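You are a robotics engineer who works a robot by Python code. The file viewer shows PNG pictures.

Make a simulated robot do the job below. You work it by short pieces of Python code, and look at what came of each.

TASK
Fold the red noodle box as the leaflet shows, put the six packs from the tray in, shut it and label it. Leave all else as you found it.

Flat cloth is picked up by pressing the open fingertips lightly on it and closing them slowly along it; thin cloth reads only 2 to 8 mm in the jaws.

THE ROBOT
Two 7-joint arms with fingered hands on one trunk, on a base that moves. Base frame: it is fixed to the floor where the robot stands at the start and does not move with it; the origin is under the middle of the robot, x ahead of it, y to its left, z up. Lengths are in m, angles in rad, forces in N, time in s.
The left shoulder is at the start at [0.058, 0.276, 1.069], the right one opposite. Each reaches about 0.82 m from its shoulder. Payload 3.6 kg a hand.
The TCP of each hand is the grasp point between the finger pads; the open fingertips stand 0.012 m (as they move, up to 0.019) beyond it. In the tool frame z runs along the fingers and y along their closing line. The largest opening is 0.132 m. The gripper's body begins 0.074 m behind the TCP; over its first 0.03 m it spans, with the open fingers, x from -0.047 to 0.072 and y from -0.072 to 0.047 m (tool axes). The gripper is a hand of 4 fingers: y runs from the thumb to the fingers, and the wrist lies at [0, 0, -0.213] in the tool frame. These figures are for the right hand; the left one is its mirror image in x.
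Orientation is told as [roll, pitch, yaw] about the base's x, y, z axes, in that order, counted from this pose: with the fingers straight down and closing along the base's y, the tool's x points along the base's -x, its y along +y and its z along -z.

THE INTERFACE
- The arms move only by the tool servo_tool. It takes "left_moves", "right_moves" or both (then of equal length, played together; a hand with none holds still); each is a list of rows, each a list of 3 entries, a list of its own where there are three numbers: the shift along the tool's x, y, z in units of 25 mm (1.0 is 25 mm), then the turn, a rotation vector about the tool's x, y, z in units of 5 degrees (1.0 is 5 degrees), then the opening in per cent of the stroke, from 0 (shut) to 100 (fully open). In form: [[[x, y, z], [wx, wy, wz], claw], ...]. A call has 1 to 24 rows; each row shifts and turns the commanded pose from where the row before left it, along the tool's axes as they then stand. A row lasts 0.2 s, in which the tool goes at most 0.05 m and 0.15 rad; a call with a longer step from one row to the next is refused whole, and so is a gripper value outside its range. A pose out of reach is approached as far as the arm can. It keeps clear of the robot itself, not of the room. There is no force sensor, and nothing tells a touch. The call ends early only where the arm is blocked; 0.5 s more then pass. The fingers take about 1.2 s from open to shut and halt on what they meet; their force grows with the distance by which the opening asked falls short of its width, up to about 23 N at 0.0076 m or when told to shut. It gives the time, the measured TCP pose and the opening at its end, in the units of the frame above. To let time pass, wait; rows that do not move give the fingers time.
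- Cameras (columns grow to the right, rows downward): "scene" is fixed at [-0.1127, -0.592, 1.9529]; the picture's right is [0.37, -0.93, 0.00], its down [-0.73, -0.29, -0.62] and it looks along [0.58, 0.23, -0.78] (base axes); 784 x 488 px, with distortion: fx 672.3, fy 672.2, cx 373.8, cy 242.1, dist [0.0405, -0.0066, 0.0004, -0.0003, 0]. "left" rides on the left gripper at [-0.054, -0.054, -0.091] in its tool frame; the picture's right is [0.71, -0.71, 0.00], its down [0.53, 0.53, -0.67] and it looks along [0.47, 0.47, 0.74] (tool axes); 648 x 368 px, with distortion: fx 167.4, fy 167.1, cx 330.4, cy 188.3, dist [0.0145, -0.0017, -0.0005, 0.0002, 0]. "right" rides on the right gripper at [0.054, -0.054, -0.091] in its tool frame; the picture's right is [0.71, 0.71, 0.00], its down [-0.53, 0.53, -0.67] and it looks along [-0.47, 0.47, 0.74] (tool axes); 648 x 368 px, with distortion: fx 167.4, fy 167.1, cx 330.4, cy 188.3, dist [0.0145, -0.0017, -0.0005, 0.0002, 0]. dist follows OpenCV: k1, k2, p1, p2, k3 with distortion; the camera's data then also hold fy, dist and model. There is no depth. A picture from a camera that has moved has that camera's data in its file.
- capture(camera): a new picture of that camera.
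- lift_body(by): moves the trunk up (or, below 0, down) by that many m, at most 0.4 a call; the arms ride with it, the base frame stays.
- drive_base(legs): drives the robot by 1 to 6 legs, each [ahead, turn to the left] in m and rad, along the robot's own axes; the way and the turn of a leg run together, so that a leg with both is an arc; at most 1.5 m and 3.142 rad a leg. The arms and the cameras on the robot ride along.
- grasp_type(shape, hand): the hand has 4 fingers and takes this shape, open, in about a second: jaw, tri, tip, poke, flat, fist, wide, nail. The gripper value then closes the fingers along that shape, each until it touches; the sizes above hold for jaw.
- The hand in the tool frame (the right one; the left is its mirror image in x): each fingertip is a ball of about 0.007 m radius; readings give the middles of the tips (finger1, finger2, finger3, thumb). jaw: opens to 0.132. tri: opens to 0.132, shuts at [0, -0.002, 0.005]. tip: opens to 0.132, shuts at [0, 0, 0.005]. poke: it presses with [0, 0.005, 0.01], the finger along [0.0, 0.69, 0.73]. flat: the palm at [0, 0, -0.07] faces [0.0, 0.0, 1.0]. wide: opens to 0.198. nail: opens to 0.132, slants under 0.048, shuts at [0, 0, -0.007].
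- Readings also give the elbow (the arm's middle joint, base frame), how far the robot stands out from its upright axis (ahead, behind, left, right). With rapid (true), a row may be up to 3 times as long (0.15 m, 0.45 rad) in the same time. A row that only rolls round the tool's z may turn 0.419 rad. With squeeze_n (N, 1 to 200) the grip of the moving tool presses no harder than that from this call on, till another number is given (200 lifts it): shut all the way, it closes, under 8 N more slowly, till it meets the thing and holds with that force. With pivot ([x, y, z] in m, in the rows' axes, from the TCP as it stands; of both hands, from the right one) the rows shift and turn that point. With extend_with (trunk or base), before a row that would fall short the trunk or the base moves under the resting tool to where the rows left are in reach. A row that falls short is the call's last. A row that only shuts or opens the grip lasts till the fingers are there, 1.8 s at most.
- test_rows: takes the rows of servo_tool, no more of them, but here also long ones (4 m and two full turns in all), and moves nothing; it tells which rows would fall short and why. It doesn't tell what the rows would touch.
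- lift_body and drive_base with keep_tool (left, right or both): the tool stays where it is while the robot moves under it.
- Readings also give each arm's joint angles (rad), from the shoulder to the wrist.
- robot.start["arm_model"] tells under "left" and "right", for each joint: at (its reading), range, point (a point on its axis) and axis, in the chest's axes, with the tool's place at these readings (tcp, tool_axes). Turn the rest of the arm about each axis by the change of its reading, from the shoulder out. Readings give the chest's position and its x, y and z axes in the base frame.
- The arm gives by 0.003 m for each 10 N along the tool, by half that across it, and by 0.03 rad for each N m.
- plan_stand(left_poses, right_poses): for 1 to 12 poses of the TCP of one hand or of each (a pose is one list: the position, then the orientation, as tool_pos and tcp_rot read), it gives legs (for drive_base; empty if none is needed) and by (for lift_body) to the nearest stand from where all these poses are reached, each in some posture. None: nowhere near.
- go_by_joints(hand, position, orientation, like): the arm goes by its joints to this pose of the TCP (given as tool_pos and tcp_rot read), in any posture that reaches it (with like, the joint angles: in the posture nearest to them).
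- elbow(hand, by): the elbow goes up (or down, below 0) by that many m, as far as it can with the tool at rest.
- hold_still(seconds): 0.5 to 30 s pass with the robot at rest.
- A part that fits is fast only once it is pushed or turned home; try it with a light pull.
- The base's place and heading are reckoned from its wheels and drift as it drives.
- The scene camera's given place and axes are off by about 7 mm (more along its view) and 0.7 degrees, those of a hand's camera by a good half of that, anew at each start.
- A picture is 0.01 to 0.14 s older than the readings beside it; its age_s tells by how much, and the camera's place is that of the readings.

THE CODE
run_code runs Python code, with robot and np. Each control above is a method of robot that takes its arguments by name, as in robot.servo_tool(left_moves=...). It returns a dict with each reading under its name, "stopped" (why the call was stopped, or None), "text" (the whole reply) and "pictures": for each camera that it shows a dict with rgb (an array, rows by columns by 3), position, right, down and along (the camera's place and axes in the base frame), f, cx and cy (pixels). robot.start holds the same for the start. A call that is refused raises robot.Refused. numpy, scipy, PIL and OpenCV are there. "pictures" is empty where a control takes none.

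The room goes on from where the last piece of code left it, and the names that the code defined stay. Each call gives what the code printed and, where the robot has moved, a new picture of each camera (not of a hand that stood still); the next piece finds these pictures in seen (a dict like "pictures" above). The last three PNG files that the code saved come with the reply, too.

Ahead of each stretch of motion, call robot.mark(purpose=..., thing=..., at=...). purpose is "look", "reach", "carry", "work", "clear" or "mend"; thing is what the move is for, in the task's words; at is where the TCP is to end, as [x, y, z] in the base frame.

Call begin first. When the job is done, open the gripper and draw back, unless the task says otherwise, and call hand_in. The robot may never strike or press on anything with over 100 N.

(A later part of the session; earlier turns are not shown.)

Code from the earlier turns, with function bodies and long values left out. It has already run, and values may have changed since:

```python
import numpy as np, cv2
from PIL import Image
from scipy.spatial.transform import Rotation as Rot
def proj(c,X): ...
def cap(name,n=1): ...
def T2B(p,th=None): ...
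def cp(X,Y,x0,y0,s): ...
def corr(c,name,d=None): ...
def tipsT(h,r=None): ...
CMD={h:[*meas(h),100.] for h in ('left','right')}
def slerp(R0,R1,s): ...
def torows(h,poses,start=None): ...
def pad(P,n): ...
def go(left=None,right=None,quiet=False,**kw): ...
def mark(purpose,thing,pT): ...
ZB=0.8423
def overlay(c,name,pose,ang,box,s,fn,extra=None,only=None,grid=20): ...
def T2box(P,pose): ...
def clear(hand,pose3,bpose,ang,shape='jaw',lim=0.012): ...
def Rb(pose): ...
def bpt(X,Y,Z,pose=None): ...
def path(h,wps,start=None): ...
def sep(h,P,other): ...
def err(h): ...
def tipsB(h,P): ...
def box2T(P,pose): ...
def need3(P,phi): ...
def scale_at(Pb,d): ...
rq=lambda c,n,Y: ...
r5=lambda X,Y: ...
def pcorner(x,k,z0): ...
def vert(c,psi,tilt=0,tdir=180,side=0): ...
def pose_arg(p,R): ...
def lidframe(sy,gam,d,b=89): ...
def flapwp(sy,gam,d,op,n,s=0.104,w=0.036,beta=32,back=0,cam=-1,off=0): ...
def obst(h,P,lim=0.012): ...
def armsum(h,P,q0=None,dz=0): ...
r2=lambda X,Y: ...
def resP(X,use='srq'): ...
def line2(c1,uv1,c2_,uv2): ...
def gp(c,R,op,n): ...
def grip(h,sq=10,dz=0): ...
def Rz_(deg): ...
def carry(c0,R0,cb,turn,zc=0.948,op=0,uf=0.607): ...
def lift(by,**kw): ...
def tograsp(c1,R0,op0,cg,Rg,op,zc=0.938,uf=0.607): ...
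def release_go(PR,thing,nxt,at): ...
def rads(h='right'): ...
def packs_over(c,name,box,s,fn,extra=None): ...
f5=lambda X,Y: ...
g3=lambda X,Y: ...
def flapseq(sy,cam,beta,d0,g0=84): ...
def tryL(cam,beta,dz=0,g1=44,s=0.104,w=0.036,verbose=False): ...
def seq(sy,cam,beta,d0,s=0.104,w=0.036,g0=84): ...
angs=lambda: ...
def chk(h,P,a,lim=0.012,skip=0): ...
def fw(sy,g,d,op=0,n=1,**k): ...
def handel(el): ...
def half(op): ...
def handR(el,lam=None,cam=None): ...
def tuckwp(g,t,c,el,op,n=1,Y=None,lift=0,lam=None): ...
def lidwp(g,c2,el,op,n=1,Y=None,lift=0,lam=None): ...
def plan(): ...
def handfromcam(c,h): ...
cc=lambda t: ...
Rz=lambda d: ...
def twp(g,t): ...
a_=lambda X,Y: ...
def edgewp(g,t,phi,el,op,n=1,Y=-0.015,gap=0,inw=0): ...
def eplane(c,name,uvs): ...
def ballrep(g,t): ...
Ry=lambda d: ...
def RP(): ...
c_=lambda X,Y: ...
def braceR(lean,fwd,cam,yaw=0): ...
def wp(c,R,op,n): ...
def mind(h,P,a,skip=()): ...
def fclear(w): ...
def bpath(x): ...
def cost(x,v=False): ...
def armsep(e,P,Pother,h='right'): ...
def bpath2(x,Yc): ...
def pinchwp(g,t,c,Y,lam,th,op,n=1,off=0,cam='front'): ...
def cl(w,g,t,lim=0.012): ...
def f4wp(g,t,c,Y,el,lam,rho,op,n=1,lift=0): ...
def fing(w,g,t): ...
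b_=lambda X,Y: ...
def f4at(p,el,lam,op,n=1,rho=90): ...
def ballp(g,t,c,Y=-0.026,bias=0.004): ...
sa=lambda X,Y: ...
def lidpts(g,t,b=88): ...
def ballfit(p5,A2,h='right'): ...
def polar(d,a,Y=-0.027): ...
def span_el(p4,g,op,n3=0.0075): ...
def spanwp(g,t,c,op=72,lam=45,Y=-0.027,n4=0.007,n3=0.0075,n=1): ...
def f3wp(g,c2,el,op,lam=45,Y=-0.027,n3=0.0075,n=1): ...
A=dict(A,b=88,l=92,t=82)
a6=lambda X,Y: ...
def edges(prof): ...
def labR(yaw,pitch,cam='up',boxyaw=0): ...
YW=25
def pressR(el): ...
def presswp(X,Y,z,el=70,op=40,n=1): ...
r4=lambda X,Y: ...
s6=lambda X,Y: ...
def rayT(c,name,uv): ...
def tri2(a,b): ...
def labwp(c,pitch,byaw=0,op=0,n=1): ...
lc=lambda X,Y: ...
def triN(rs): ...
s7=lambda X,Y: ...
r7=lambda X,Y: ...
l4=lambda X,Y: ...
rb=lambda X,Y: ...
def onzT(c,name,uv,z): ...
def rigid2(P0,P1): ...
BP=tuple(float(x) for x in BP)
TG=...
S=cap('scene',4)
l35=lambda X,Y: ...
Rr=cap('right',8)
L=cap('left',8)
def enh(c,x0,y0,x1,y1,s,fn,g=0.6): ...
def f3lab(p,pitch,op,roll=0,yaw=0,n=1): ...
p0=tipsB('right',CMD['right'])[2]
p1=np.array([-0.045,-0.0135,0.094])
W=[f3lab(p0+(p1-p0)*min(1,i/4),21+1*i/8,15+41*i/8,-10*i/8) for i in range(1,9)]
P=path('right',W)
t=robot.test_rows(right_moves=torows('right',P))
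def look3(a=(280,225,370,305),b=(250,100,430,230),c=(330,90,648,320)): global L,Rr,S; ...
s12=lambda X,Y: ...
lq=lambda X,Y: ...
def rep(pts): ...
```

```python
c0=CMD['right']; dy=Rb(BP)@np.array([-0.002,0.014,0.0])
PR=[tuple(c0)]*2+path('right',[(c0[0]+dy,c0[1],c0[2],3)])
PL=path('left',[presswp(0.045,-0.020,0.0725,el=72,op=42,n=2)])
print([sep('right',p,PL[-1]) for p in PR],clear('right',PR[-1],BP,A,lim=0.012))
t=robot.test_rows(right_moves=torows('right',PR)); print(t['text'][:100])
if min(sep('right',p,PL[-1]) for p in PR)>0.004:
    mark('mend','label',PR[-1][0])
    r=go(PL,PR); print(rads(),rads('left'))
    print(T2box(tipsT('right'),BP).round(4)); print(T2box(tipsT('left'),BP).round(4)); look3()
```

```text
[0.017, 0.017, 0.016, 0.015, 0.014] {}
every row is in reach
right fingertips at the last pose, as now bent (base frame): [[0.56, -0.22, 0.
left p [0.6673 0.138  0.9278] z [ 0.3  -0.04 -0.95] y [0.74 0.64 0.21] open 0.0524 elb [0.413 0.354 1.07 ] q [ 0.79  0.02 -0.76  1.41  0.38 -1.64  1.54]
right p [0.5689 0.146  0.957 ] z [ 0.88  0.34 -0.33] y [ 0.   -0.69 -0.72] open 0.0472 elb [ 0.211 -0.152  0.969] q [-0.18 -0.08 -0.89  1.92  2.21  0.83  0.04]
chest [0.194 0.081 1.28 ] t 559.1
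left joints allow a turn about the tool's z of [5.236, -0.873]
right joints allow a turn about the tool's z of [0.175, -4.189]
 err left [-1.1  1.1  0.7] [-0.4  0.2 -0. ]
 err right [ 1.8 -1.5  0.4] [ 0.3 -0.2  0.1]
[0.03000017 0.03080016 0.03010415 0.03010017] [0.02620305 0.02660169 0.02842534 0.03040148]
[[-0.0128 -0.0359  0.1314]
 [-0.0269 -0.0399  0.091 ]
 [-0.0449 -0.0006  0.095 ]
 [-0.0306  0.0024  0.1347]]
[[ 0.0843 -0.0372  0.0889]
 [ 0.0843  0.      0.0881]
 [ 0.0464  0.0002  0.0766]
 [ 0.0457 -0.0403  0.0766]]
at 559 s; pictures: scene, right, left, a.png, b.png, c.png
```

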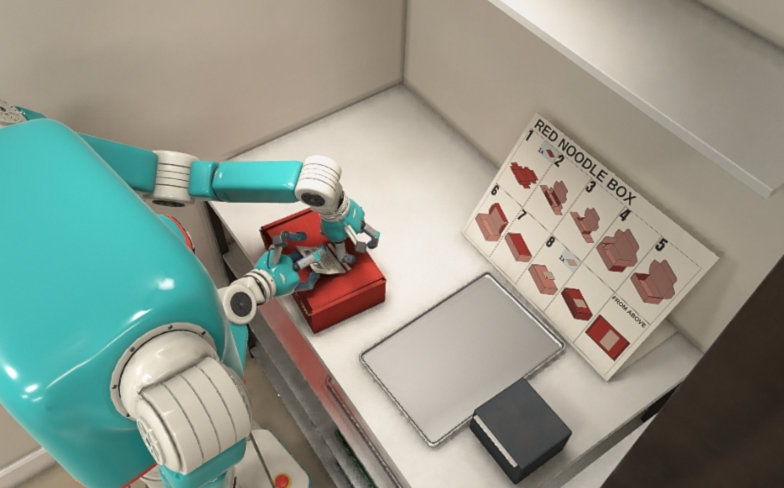

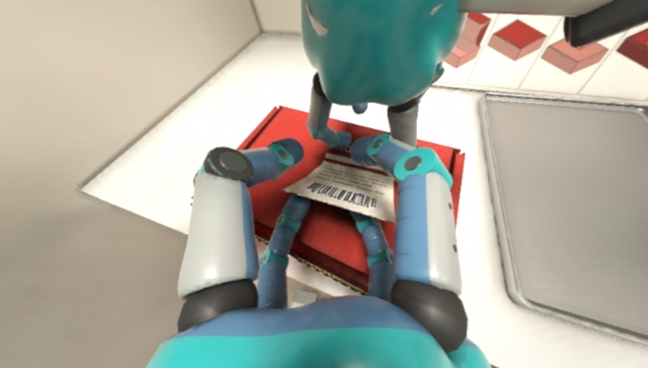

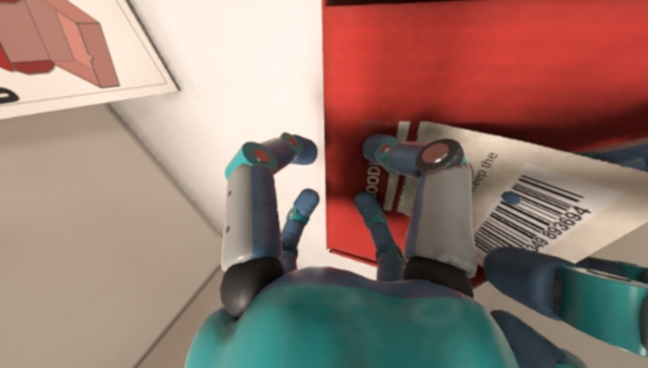

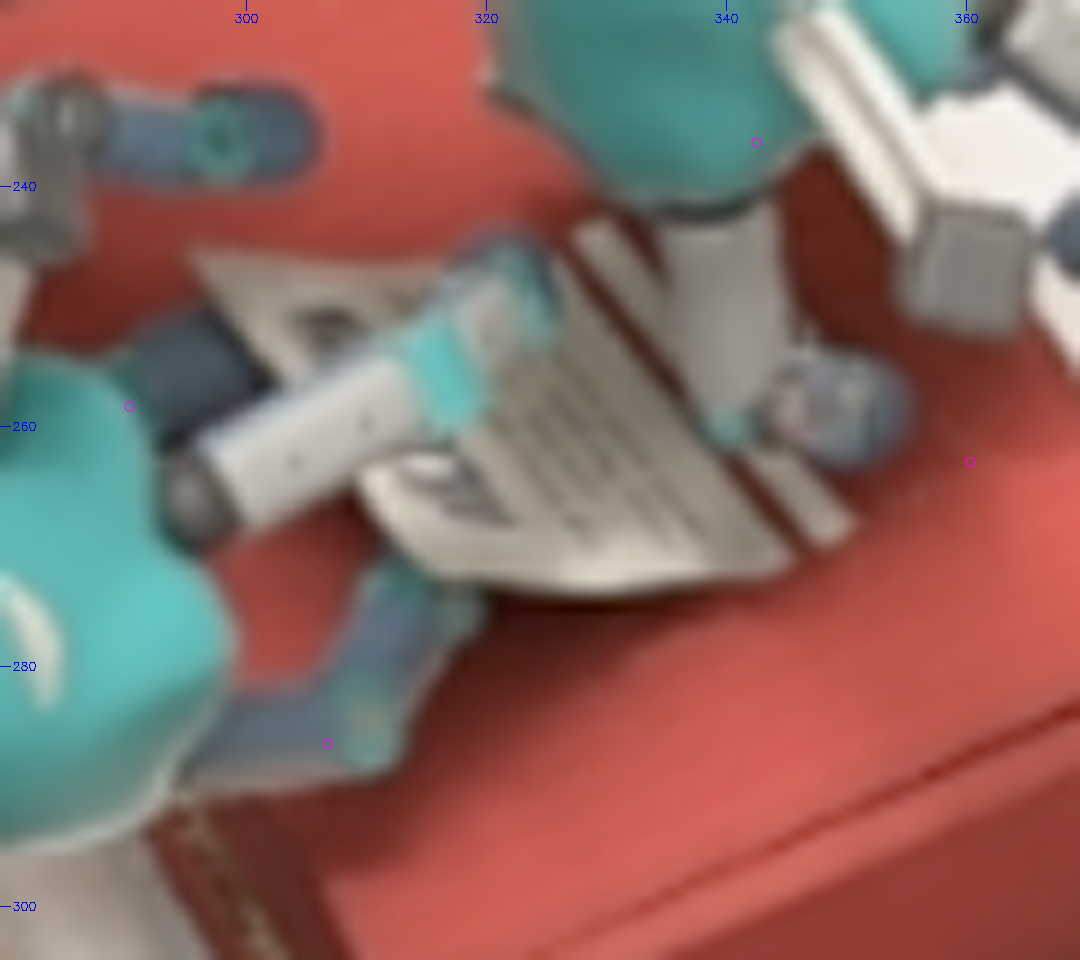

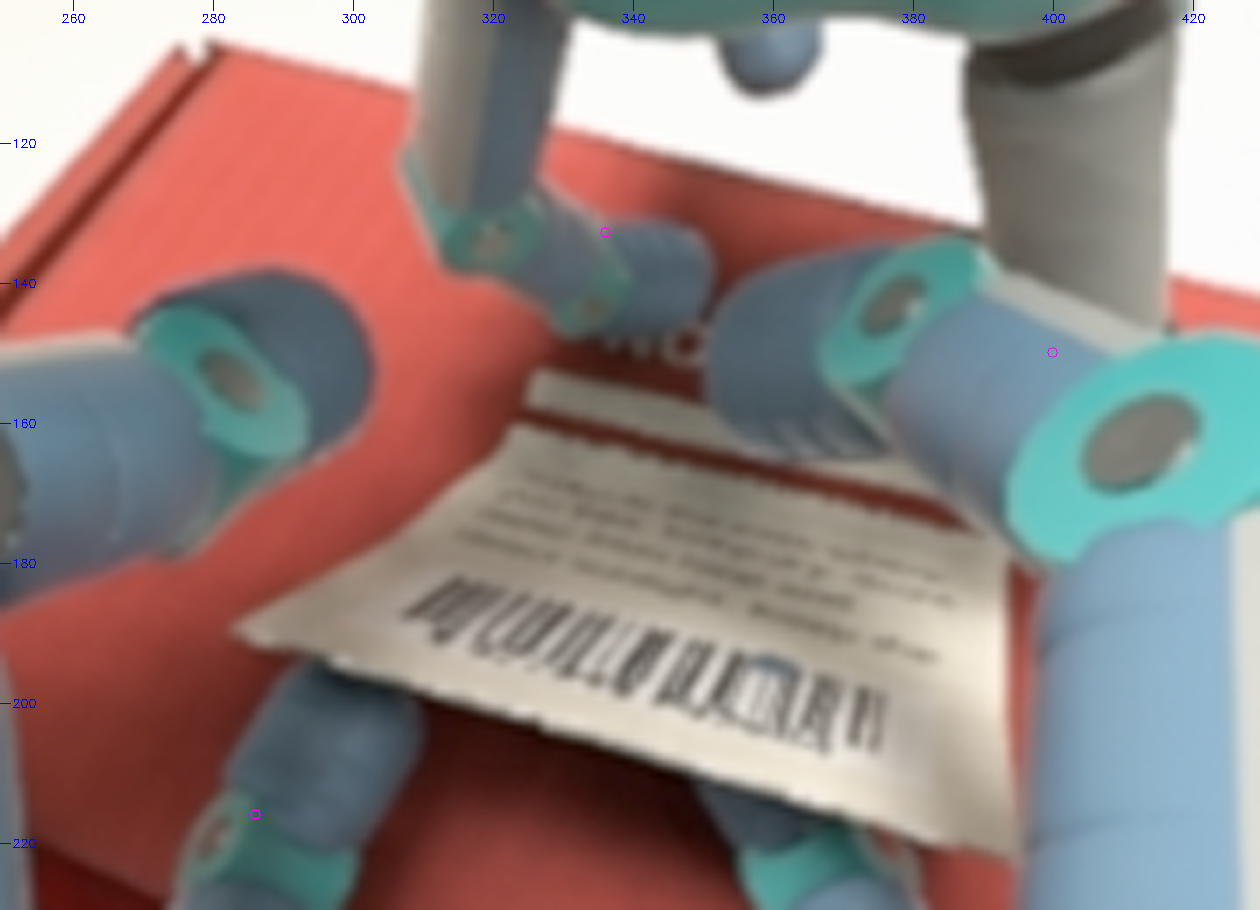

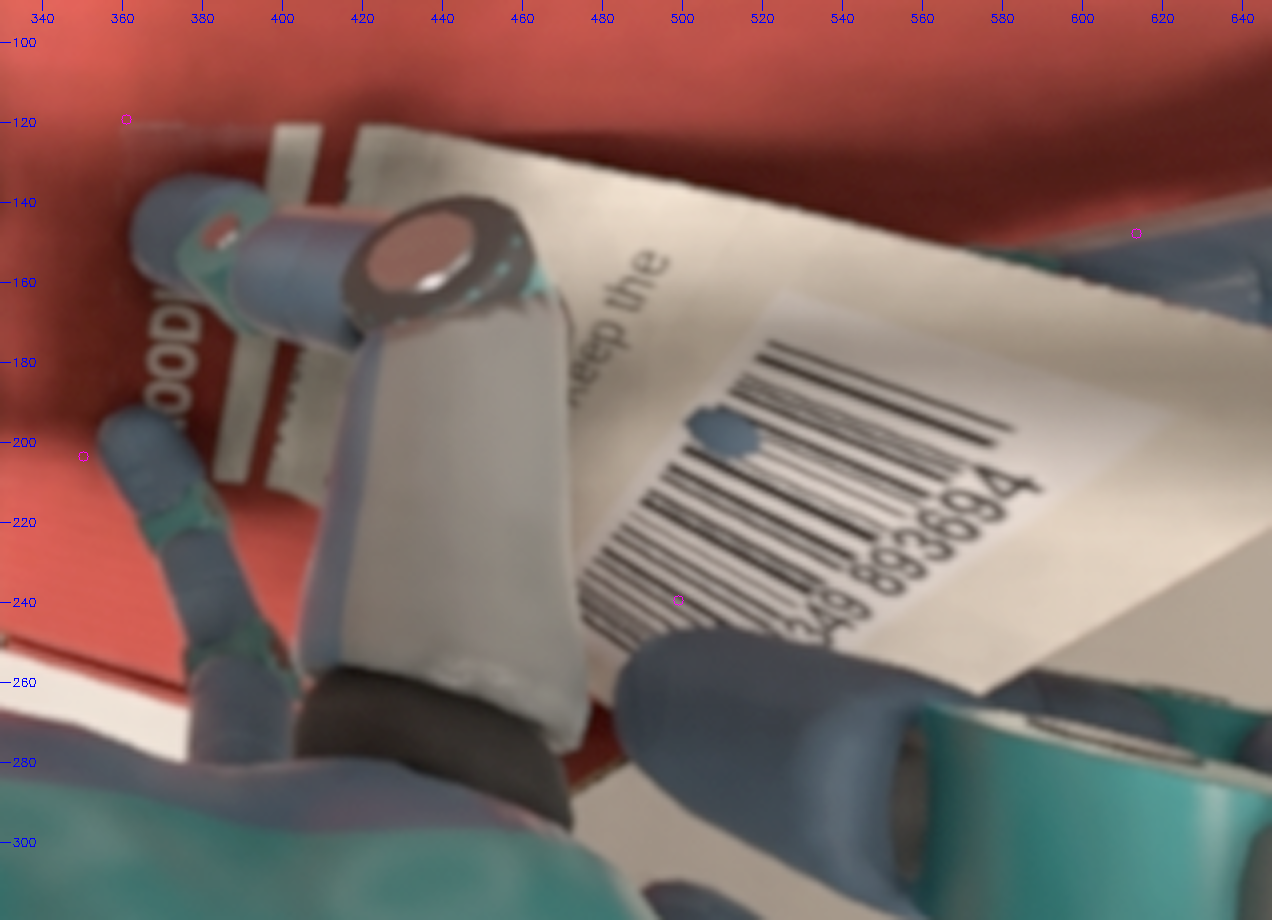

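```python
c0=CMD['right']; dy=Rb(BP)@np.array([0.001,0.008,0.0])
PR=[tuple(c0)]*2+path('right',[(c0[0]+dy,c0[1],c0[2],2)])
PL=path('left',[presswp(0.045,-0.020,0.082,el=72,op=42,n=2)])
print([sep('right',p,PL[-1]) for p in PR],clear('right',PR[-1],BP,A,lim=0.012))
t=robot.test_rows(right_moves=torows('right',PR)); print(t['text'][:100])
if min(sep('right',p,PL[-1]) for p in PR)>0.004 and 'every row' in t['text']:
    mark('mend','label',PR[-1][0])
    r=go(PL,PR); print(rads(),rads('left'))
    print(T2box(tipsT('right'),BP).round(4)); print(T2box(tipsT('left'),BP).round(4)); look3()
```

```text
[0.022, 0.022, 0.02, 0.019] {}
every row is in reach
right fingertips at the last pose, as now bent (base frame): [[0.566, -0.214, 
left p [0.6688 0.1378 0.9338] z [ 0.31 -0.03 -0.95] y [0.74 0.64 0.22] open 0.0558 elb [0.412 0.353 1.072] q [ 0.8   0.02 -0.76  1.42  0.38 -1.66  1.54]
right p [0.5714 0.1554 0.9568] z [ 0.88  0.34 -0.33] y [ 0.   -0.69 -0.72] open 0.0472 elb [ 0.215 -0.147  0.972] q [-0.17 -0.1  -0.89  1.9   2.2   0.83  0.05]
chest [0.194 0.081 1.278] t 560.3
left joints allow a turn about the tool's z of [5.236, -0.873]
right joints allow a turn about the tool's z of [0.0, -4.189]
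 err left [ 0.4  0.9 -2.8] [-0.1 -0.   0.1]
 err right [2.5 0.  0.2] [ 0.3 -0.2  0.1]
[0.03000017 0.03080016 0.03010415 0.03010017] [0.03370134 0.0343     0.03550225 0.03510057]
[[-0.0112 -0.0263  0.1312]
 [-0.0253 -0.0303  0.0908]
 [-0.0434  0.009   0.0948]
 [-0.0291  0.0119  0.1345]]
[[ 0.0916 -0.0426  0.0939]
 [ 0.0916  0.0052  0.0942]
 [ 0.045   0.0062  0.0791]
 [ 0.0449 -0.0438  0.0791]]
at 560 s; pictures: scene, right, left, a.png, b.png, c.png
```

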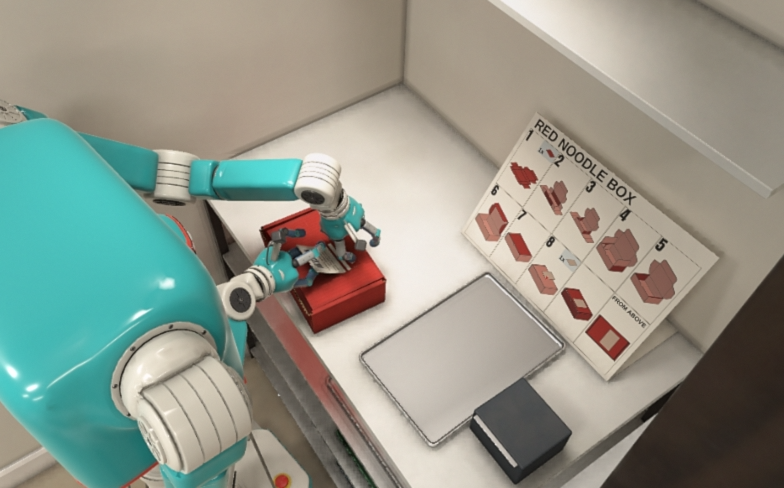

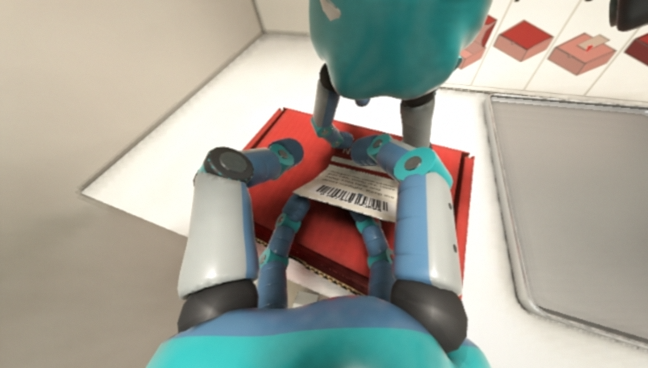

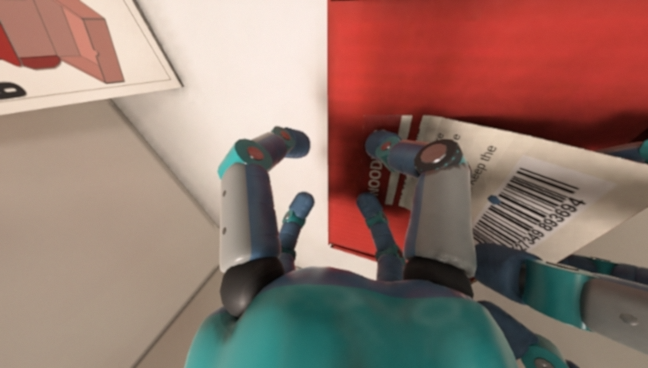

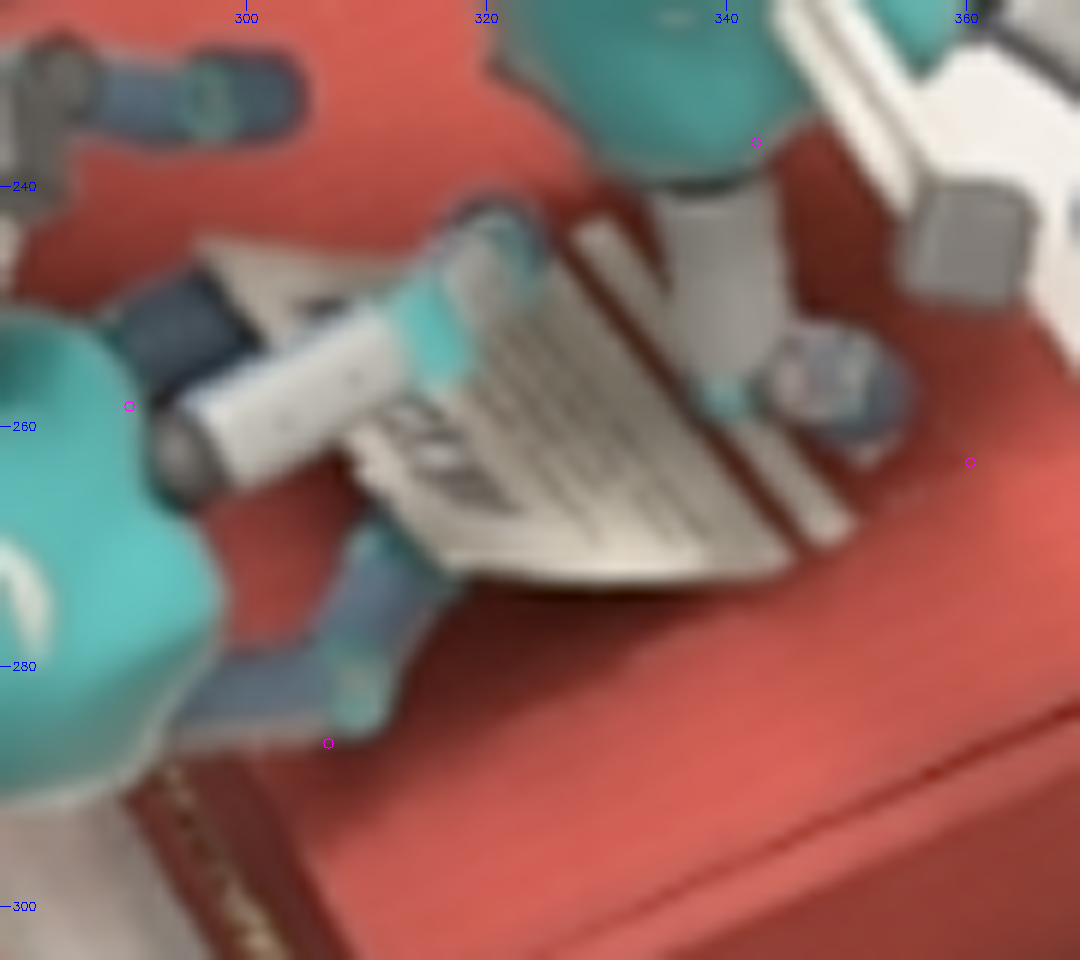

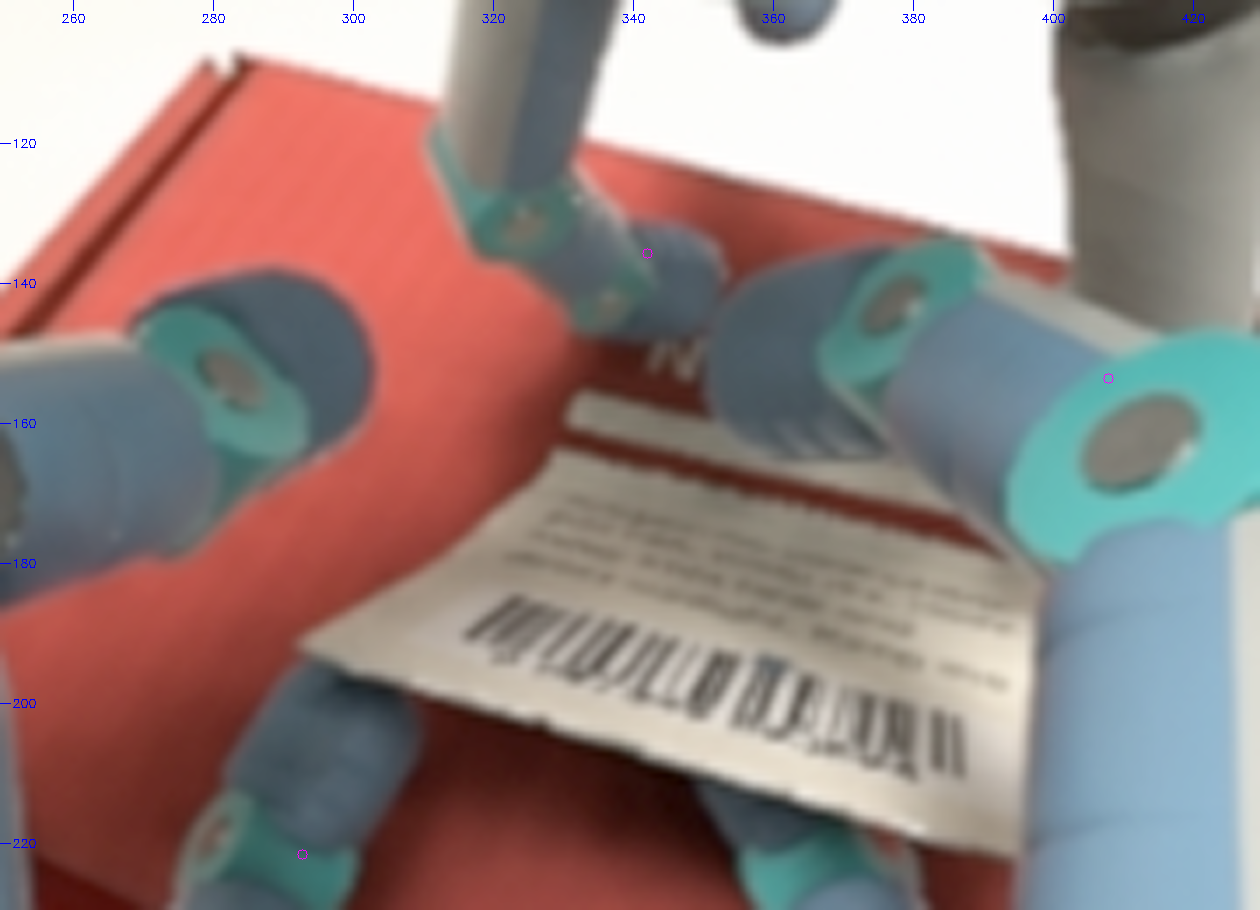

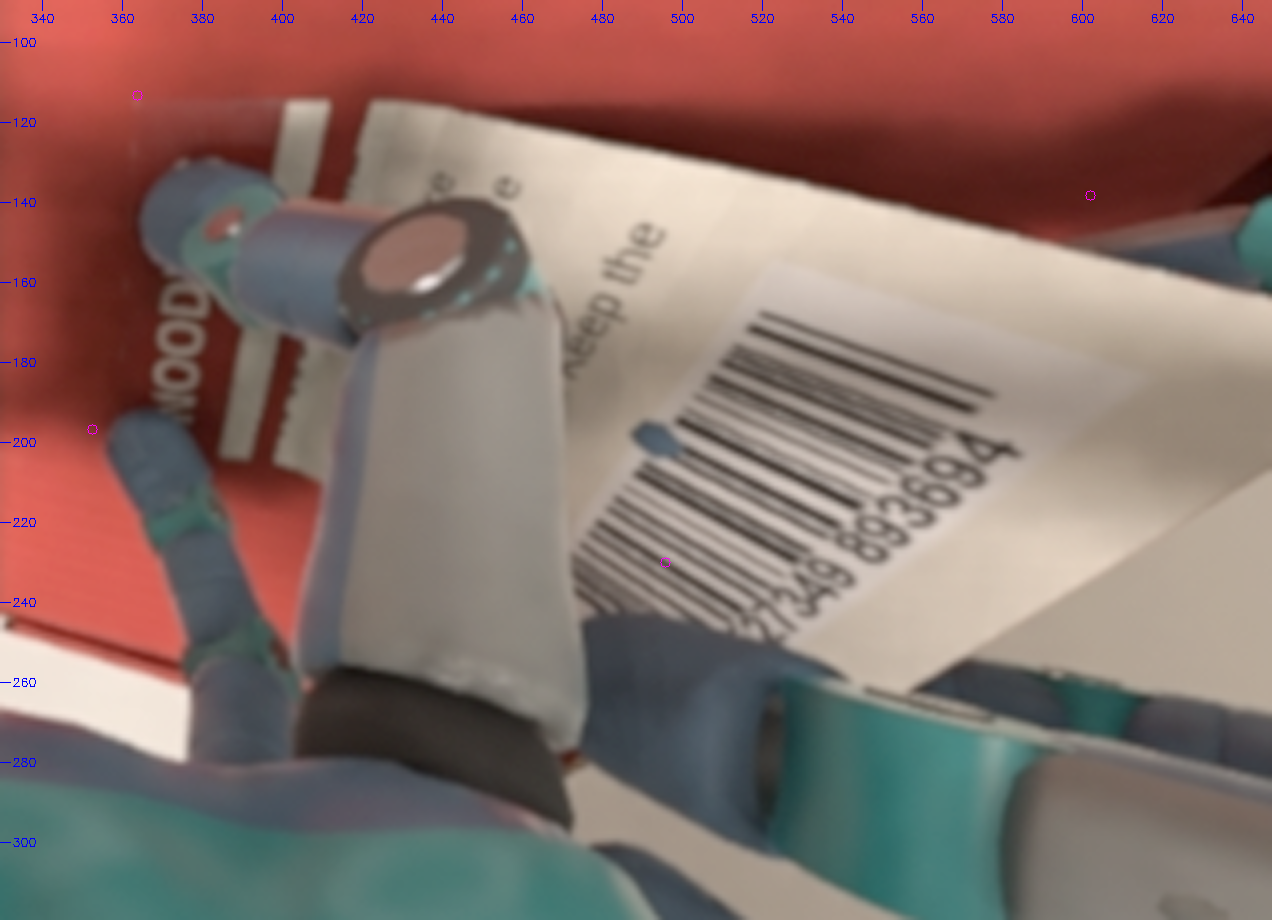

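```python
zl=ZB+0.0672
def onl(c,n,uv): return T2box(onzT(c,n,uv,zl),BP)[:2]
L=cap('left',8)
im=L['rgb'].astype(float)
# rectify left camera onto the lid plane
def rect(c,name,fn,z=0.0672,g=0.7,X=(0.10,-0.10),Y=(0.13,-0.13),res=0.00025):
    xs=np.arange(X[0],X[1],-res); ys=np.arange(Y[0],Y[1],-res); XX,YY=np.meshgrid(xs,ys,indexing='ij')
    Pw=T2B(box2T(np.c_[XX.ravel(),YY.ravel(),np.full(XX.size,z)],BP)); uv=proj(corr(c,name),Pw).astype(np.float32)
    o=cv2.remap((255*(c['rgb']/255.)**g).astype(np.uint8),uv[:,0].reshape(XX.shape),uv[:,1].reshape(XX.shape),cv2.INTER_CUBIC); o=np.ascontiguousarray(o)
    px=lambda x,y:(int(round((Y[0]-y)/res)),int(round((X[0]-x)/res)))
    cv2.rectangle(o,px(0.0575,-0.0193+0.0378),px(-0.0565,-0.0193-0.0378),(0,255,0),1); cv2.rectangle(o,px(0.0805,0.107),px(-0.0675,-0.107),(0,255,255),1)
    Image.fromarray(o).save(fn); return o
rect(L,'left','c.png'); rect(cap('scene',8),'scene','a.png'); _=rect(cap('right',8),'right','b.png')
```

```text
at 560 s; pictures: c.png, a.png, b.png
```

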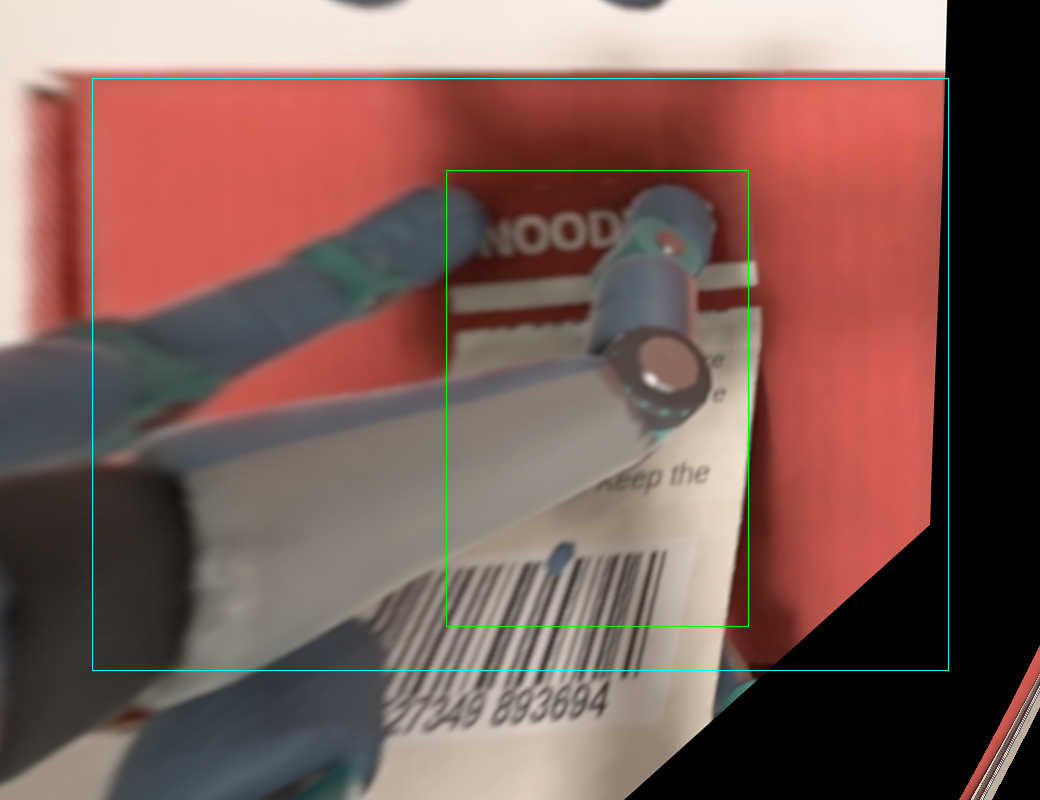

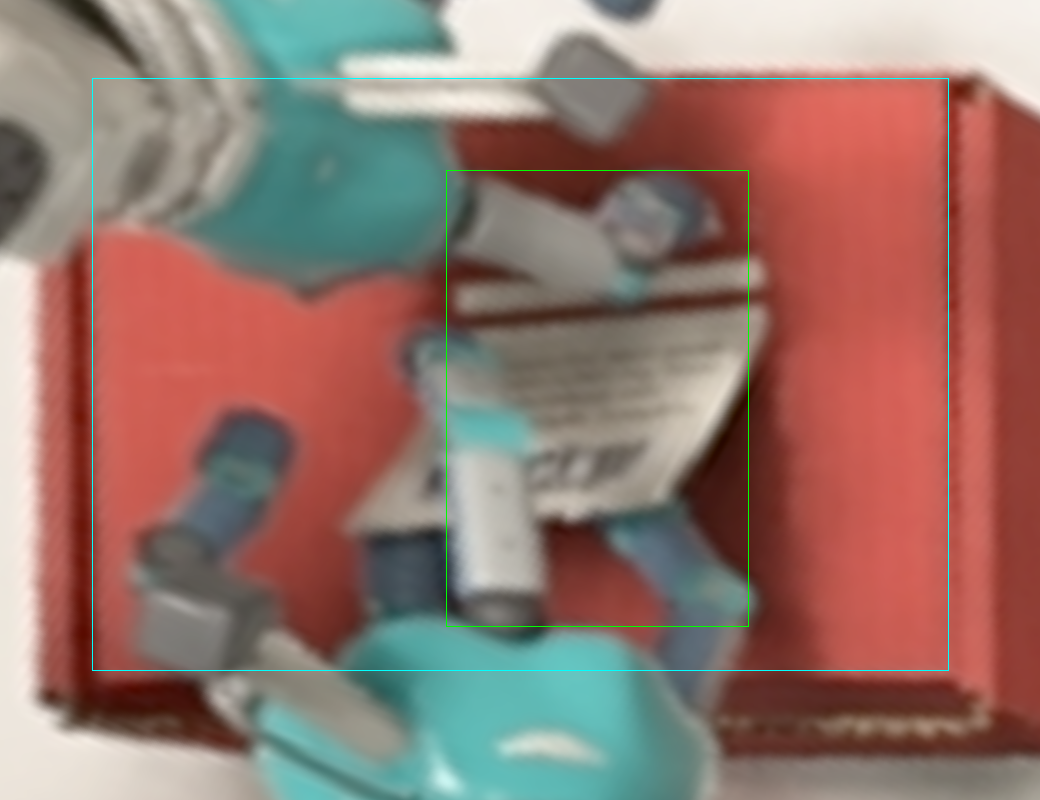

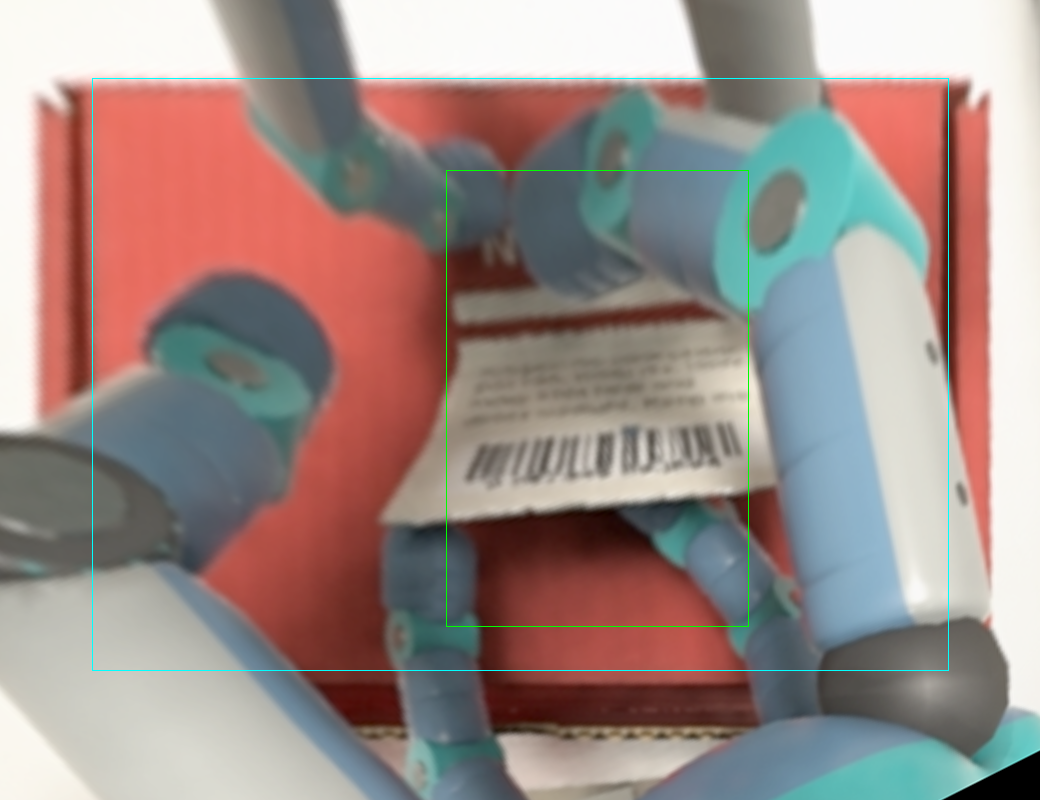

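```python
c0=CMD['right']; B3=Rb(BP)
def off(d,R=None,op=None,n=1): return (c0[0]+B3@np.array(d),c0[1] if R is None else R,c0[2] if op is None else op,n)
Rend=labR(YW,12,'up',BP[2]+8)
W=[off([-0.022,-0.004,0.0],n=2),off([-0.048,-0.018,0.001],n=2),off([-0.060,-0.065,0.010],slerp(c0[1],Rend,0.2),n=2),off([-0.035,-0.245,0.02],Rend,45,n=5)]
PR=[tuple(c0)]*2+path('right',W)
PL=path('left',[presswp(0.040,-0.021,0.0725,el=72,op=42,n=2)])
for p in PR: print(clear('right',p,BP,A,lim=0.012),sep('right',p,PL[-1]),(p[0]-p[1][:,2]*0.213).round(3),tipsB('right',p)[1].round(3))
armsum('right',PR); print(PR[-1][0].round(3),obst('right',PR[-1],0.05))
t=robot.test_rows(right_moves=torows('right',PR)); print(t['text'][:250])
```

```text
{} 0.009 [0.381 0.083 1.027] [-0.028 -0.03   0.091]
{} 0.009 [0.381 0.083 1.027] [-0.028 -0.03   0.091]
{} 0.017 [0.37  0.082 1.027] [-0.039 -0.032  0.091]
{} 0.026 [0.359 0.082 1.027] [-0.05  -0.034  0.091]
{} 0.037 [0.345 0.076 1.028] [-0.063 -0.041  0.091]
{} 0.05 [0.332 0.07  1.028] [-0.076 -0.048  0.092]
{} 0.062 [0.324 0.045 1.03 ] [-0.081 -0.072  0.096]
{} 0.077 [0.315 0.019 1.031] [-0.087 -0.095  0.101]
{} 0.081 [ 0.317 -0.021  1.029] [-0.081 -0.131  0.102]
{} 0.09 [ 0.319 -0.062  1.026] [-0.075 -0.168  0.103]
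{} 0.101 [ 0.321 -0.102  1.023] [-0.069 -0.204  0.104]
{} 0.118 [ 0.323 -0.143  1.02 ] [-0.063 -0.24   0.105]
{} 0.14 [ 0.325 -0.183  1.017] [-0.056 -0.276  0.106]
right 13 q min [-0.61 -0.1  -0.99  1.9   2.09  0.32  0.04] max [-0.17  0.64 -0.54  2.38  2.23  0.84  0.48] elbow v -0.381 -0.147 cab 0.383 end [-0.61  0.64 -0.54  2.38  2.18  0.32  0.48] [ 0.12 -0.38  1.06]
[ 0.51  -0.085  0.977] {}
every row is in reach
right fingertips at the last pose, as now bent (base frame): [[0.383, -0.38, 0.994], [0.375, -0.376, 0.952], [0.381, -0.333, 0.956], [0.388, -0.338, 0.998]]
at 560 s; pictures: scene
```

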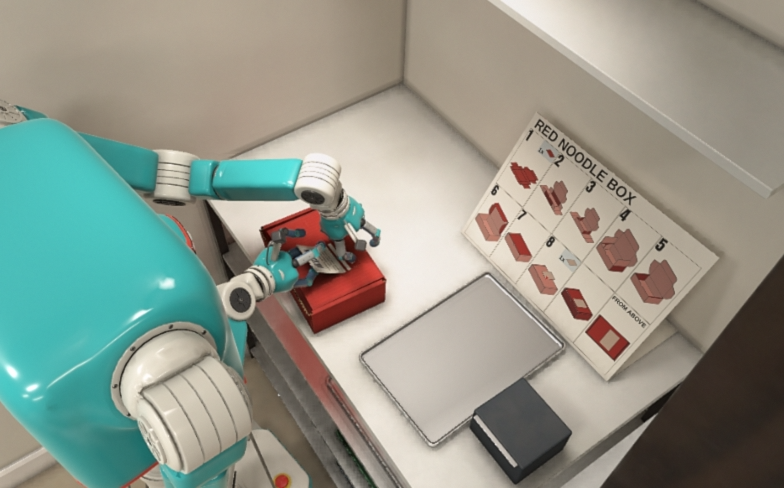

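```python
PRall=PR
mark('clear','label',PR[5][0])
r=go(PL,PR[:6]); print(rads(),rads('left'))
S=cap('scene',6); Rr=cap('right',6); L=cap('left',6)
rect(L,'left','c.png'); rect(S,'scene','a.png'); _=rect(Rr,'right','b.png')
```

```text
left p [0.6633 0.1367 0.9301] z [ 0.31 -0.03 -0.95] y [0.74 0.64 0.22] open 0.0546 elb [0.412 0.355 1.068] q [ 0.78  0.02 -0.77  1.44  0.37 -1.66  1.55]
right p [0.5211 0.1425 0.9564] z [ 0.88  0.34 -0.33] y [ 0.   -0.69 -0.72] open 0.0472 elb [ 0.172 -0.164  0.979] q [-0.3  -0.05 -0.99  1.99  2.09  0.83  0.09]
chest [0.194 0.081 1.278] t 562.0
left joints allow a turn about the tool's z of [5.236, -0.873]
right joints allow a turn about the tool's z of [0.175, -4.189]
 err left [-0.   0.4  3. ] [-0.2 -0.1  0.1]
 err right [ 1.6  0.3 -1.2] [ 0.4 -0.2  0.2]
[0.03000017 0.03080016 0.03010415 0.03010017] [0.03370134 0.0343     0.03260061 0.03290061]
at 562 s; pictures: scene, right, left, c.png, a.png, b.png
```

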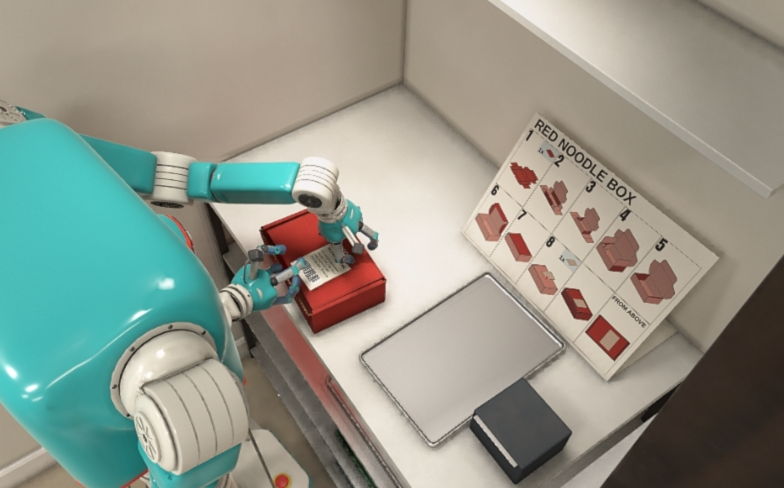

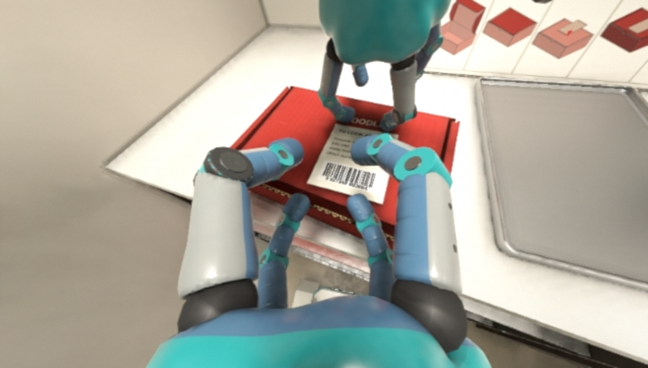

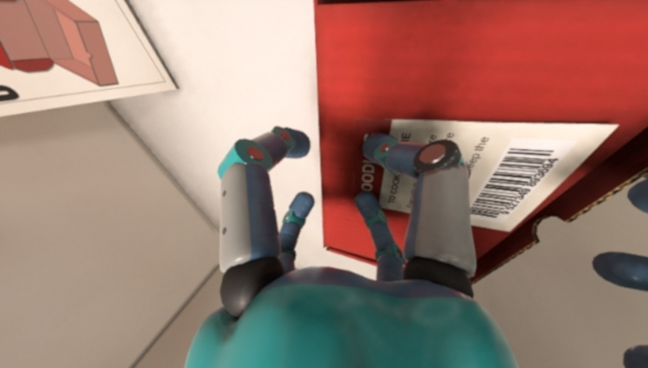

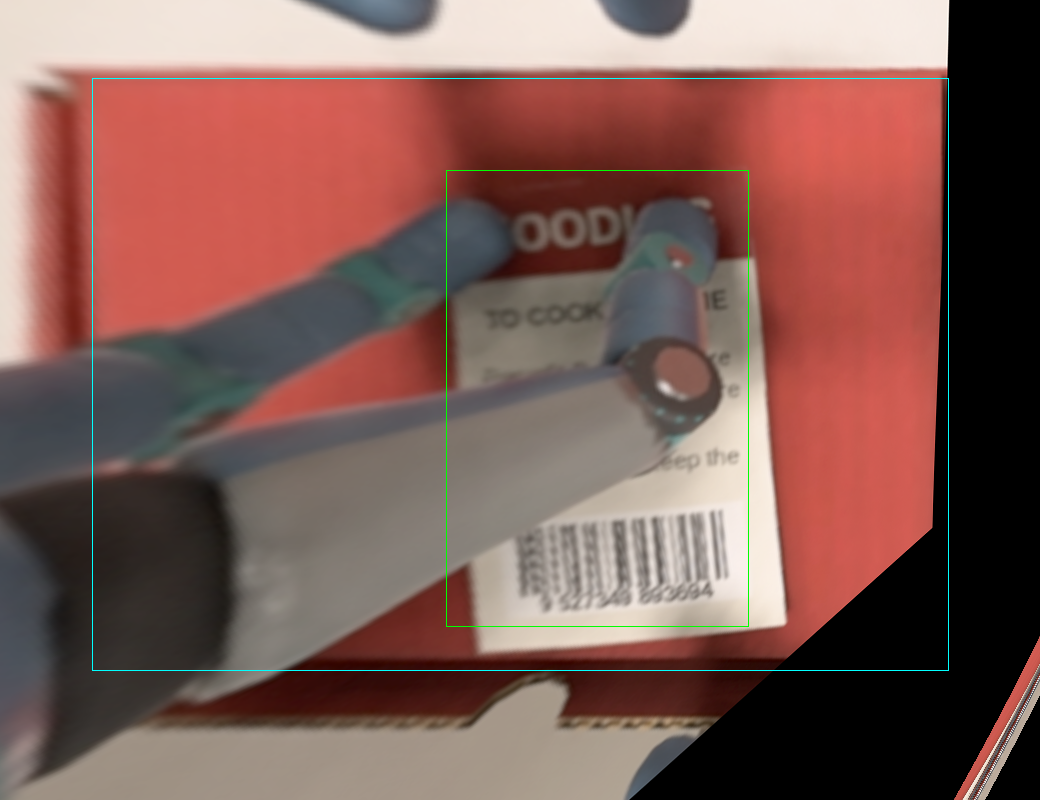

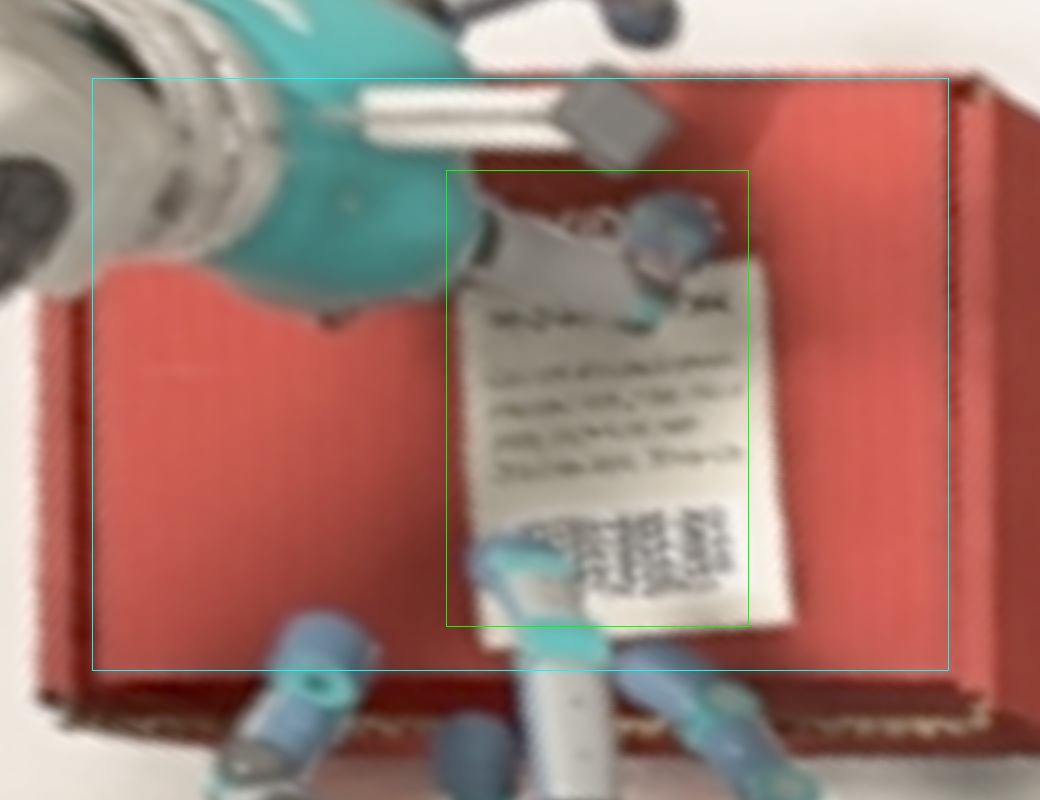

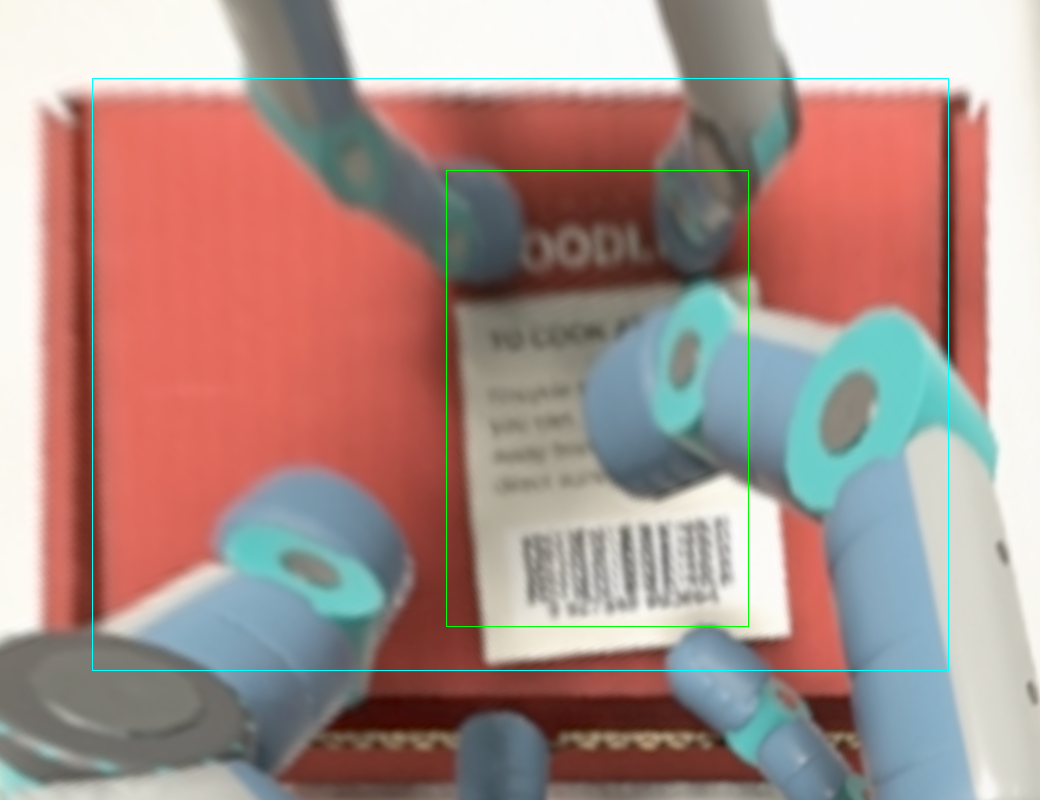

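```python
def yc(X): return -0.0238+np.tan(np.radians(5))*X
def zc(X): return 0.0725+(X-0.04)*0.018
PL=path('left',[presswp(0.045,yc(0.045),zc(0.045),el=72,op=51,n=3),presswp(-0.050,yc(-0.05),zc(-0.05),el=72,op=51,n=8)])
PR=PRall[6:]
print([sep('right',PR[min(i,len(PR)-1)],p) for i,p in enumerate(PL)]); armsum('left',PL); print([clear('left',p,BP,A,lim=0.008) for p in PL[::3]])
t=robot.test_rows(right_moves=torows('right',pad(PR,len(PL))),left_moves=torows('left',PL)); print(t['text'][:150])
if 'every row' in t['text']:
    mark('work','label',PL[-1][0])
    r=go(PL,PR); print(rads('left')); print(T2box(tipsT('left'),BP).round(4))
    S=cap('scene',6); L=cap('left',6)
    rect(L,'left','c.png'); _=rect(S,'scene','a.png')
```

```text
[0.065, 0.083, 0.09, 0.088, 0.088, 0.097, 0.116, 0.11, 0.105, 0.101, 0.097]
left 11 q min [ 0.61  0.01 -0.87  1.37  0.3  -1.81  1.53] max [ 0.8   0.07 -0.76  1.77  0.38 -1.63  1.66] elbow v 0.351 0.374 cab 0.859 end [ 0.61  0.07 -0.87  1.77  0.3  -1.81  1.66] [0.37 0.37 1.03]
[{'l': 'f3 -3'}, {'l': 'f3 -3'}, {'l': 'f3 -4'}, {'l': 'f3 -4'}]
every row is in reach
left fingertips at the last pose, as now bent (base frame): [[0.559, -0.241, 0.929], [0.59, -0.203, 0.929], [0.554, -0.175, 0.91
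left p [0.5767 0.1383 0.9293] z [ 0.31 -0.03 -0.95] y [0.74 0.64 0.22] open 0.0669 elb [0.368 0.373 1.03 ] q [ 0.61  0.08 -0.87  1.79  0.31 -1.82  1.68]
right p [ 0.5114 -0.0842  0.9771] z [ 0.87  0.46 -0.19] y [ 0.17 -0.64 -0.75] open 0.0585 elb [ 0.12  -0.386  1.062] q [-0.6   0.65 -0.55  2.38  2.18  0.34  0.48]
chest [0.194 0.081 1.277] t 564.6
left joints allow a turn about the tool's z of [5.76, -0.873]
right joints allow a turn about the tool's z of [3.316, -4.014]
 err left [-0.4  0.7  2.5] [-0.3 -0.1  0.2]
 err right [1.3 0.9 0.5] [-0.1 -0.   0.2]
[0.0397     0.03980013 0.04000612 0.04110195]
[[ 0.0039 -0.0555  0.0906]
 [ 0.0036  0.0006  0.091 ]
 [-0.0505  0.0001  0.0731]
 [-0.0501 -0.0571  0.0728]]
at 565 s; pictures: scene, right, left, c.png, a.png
```

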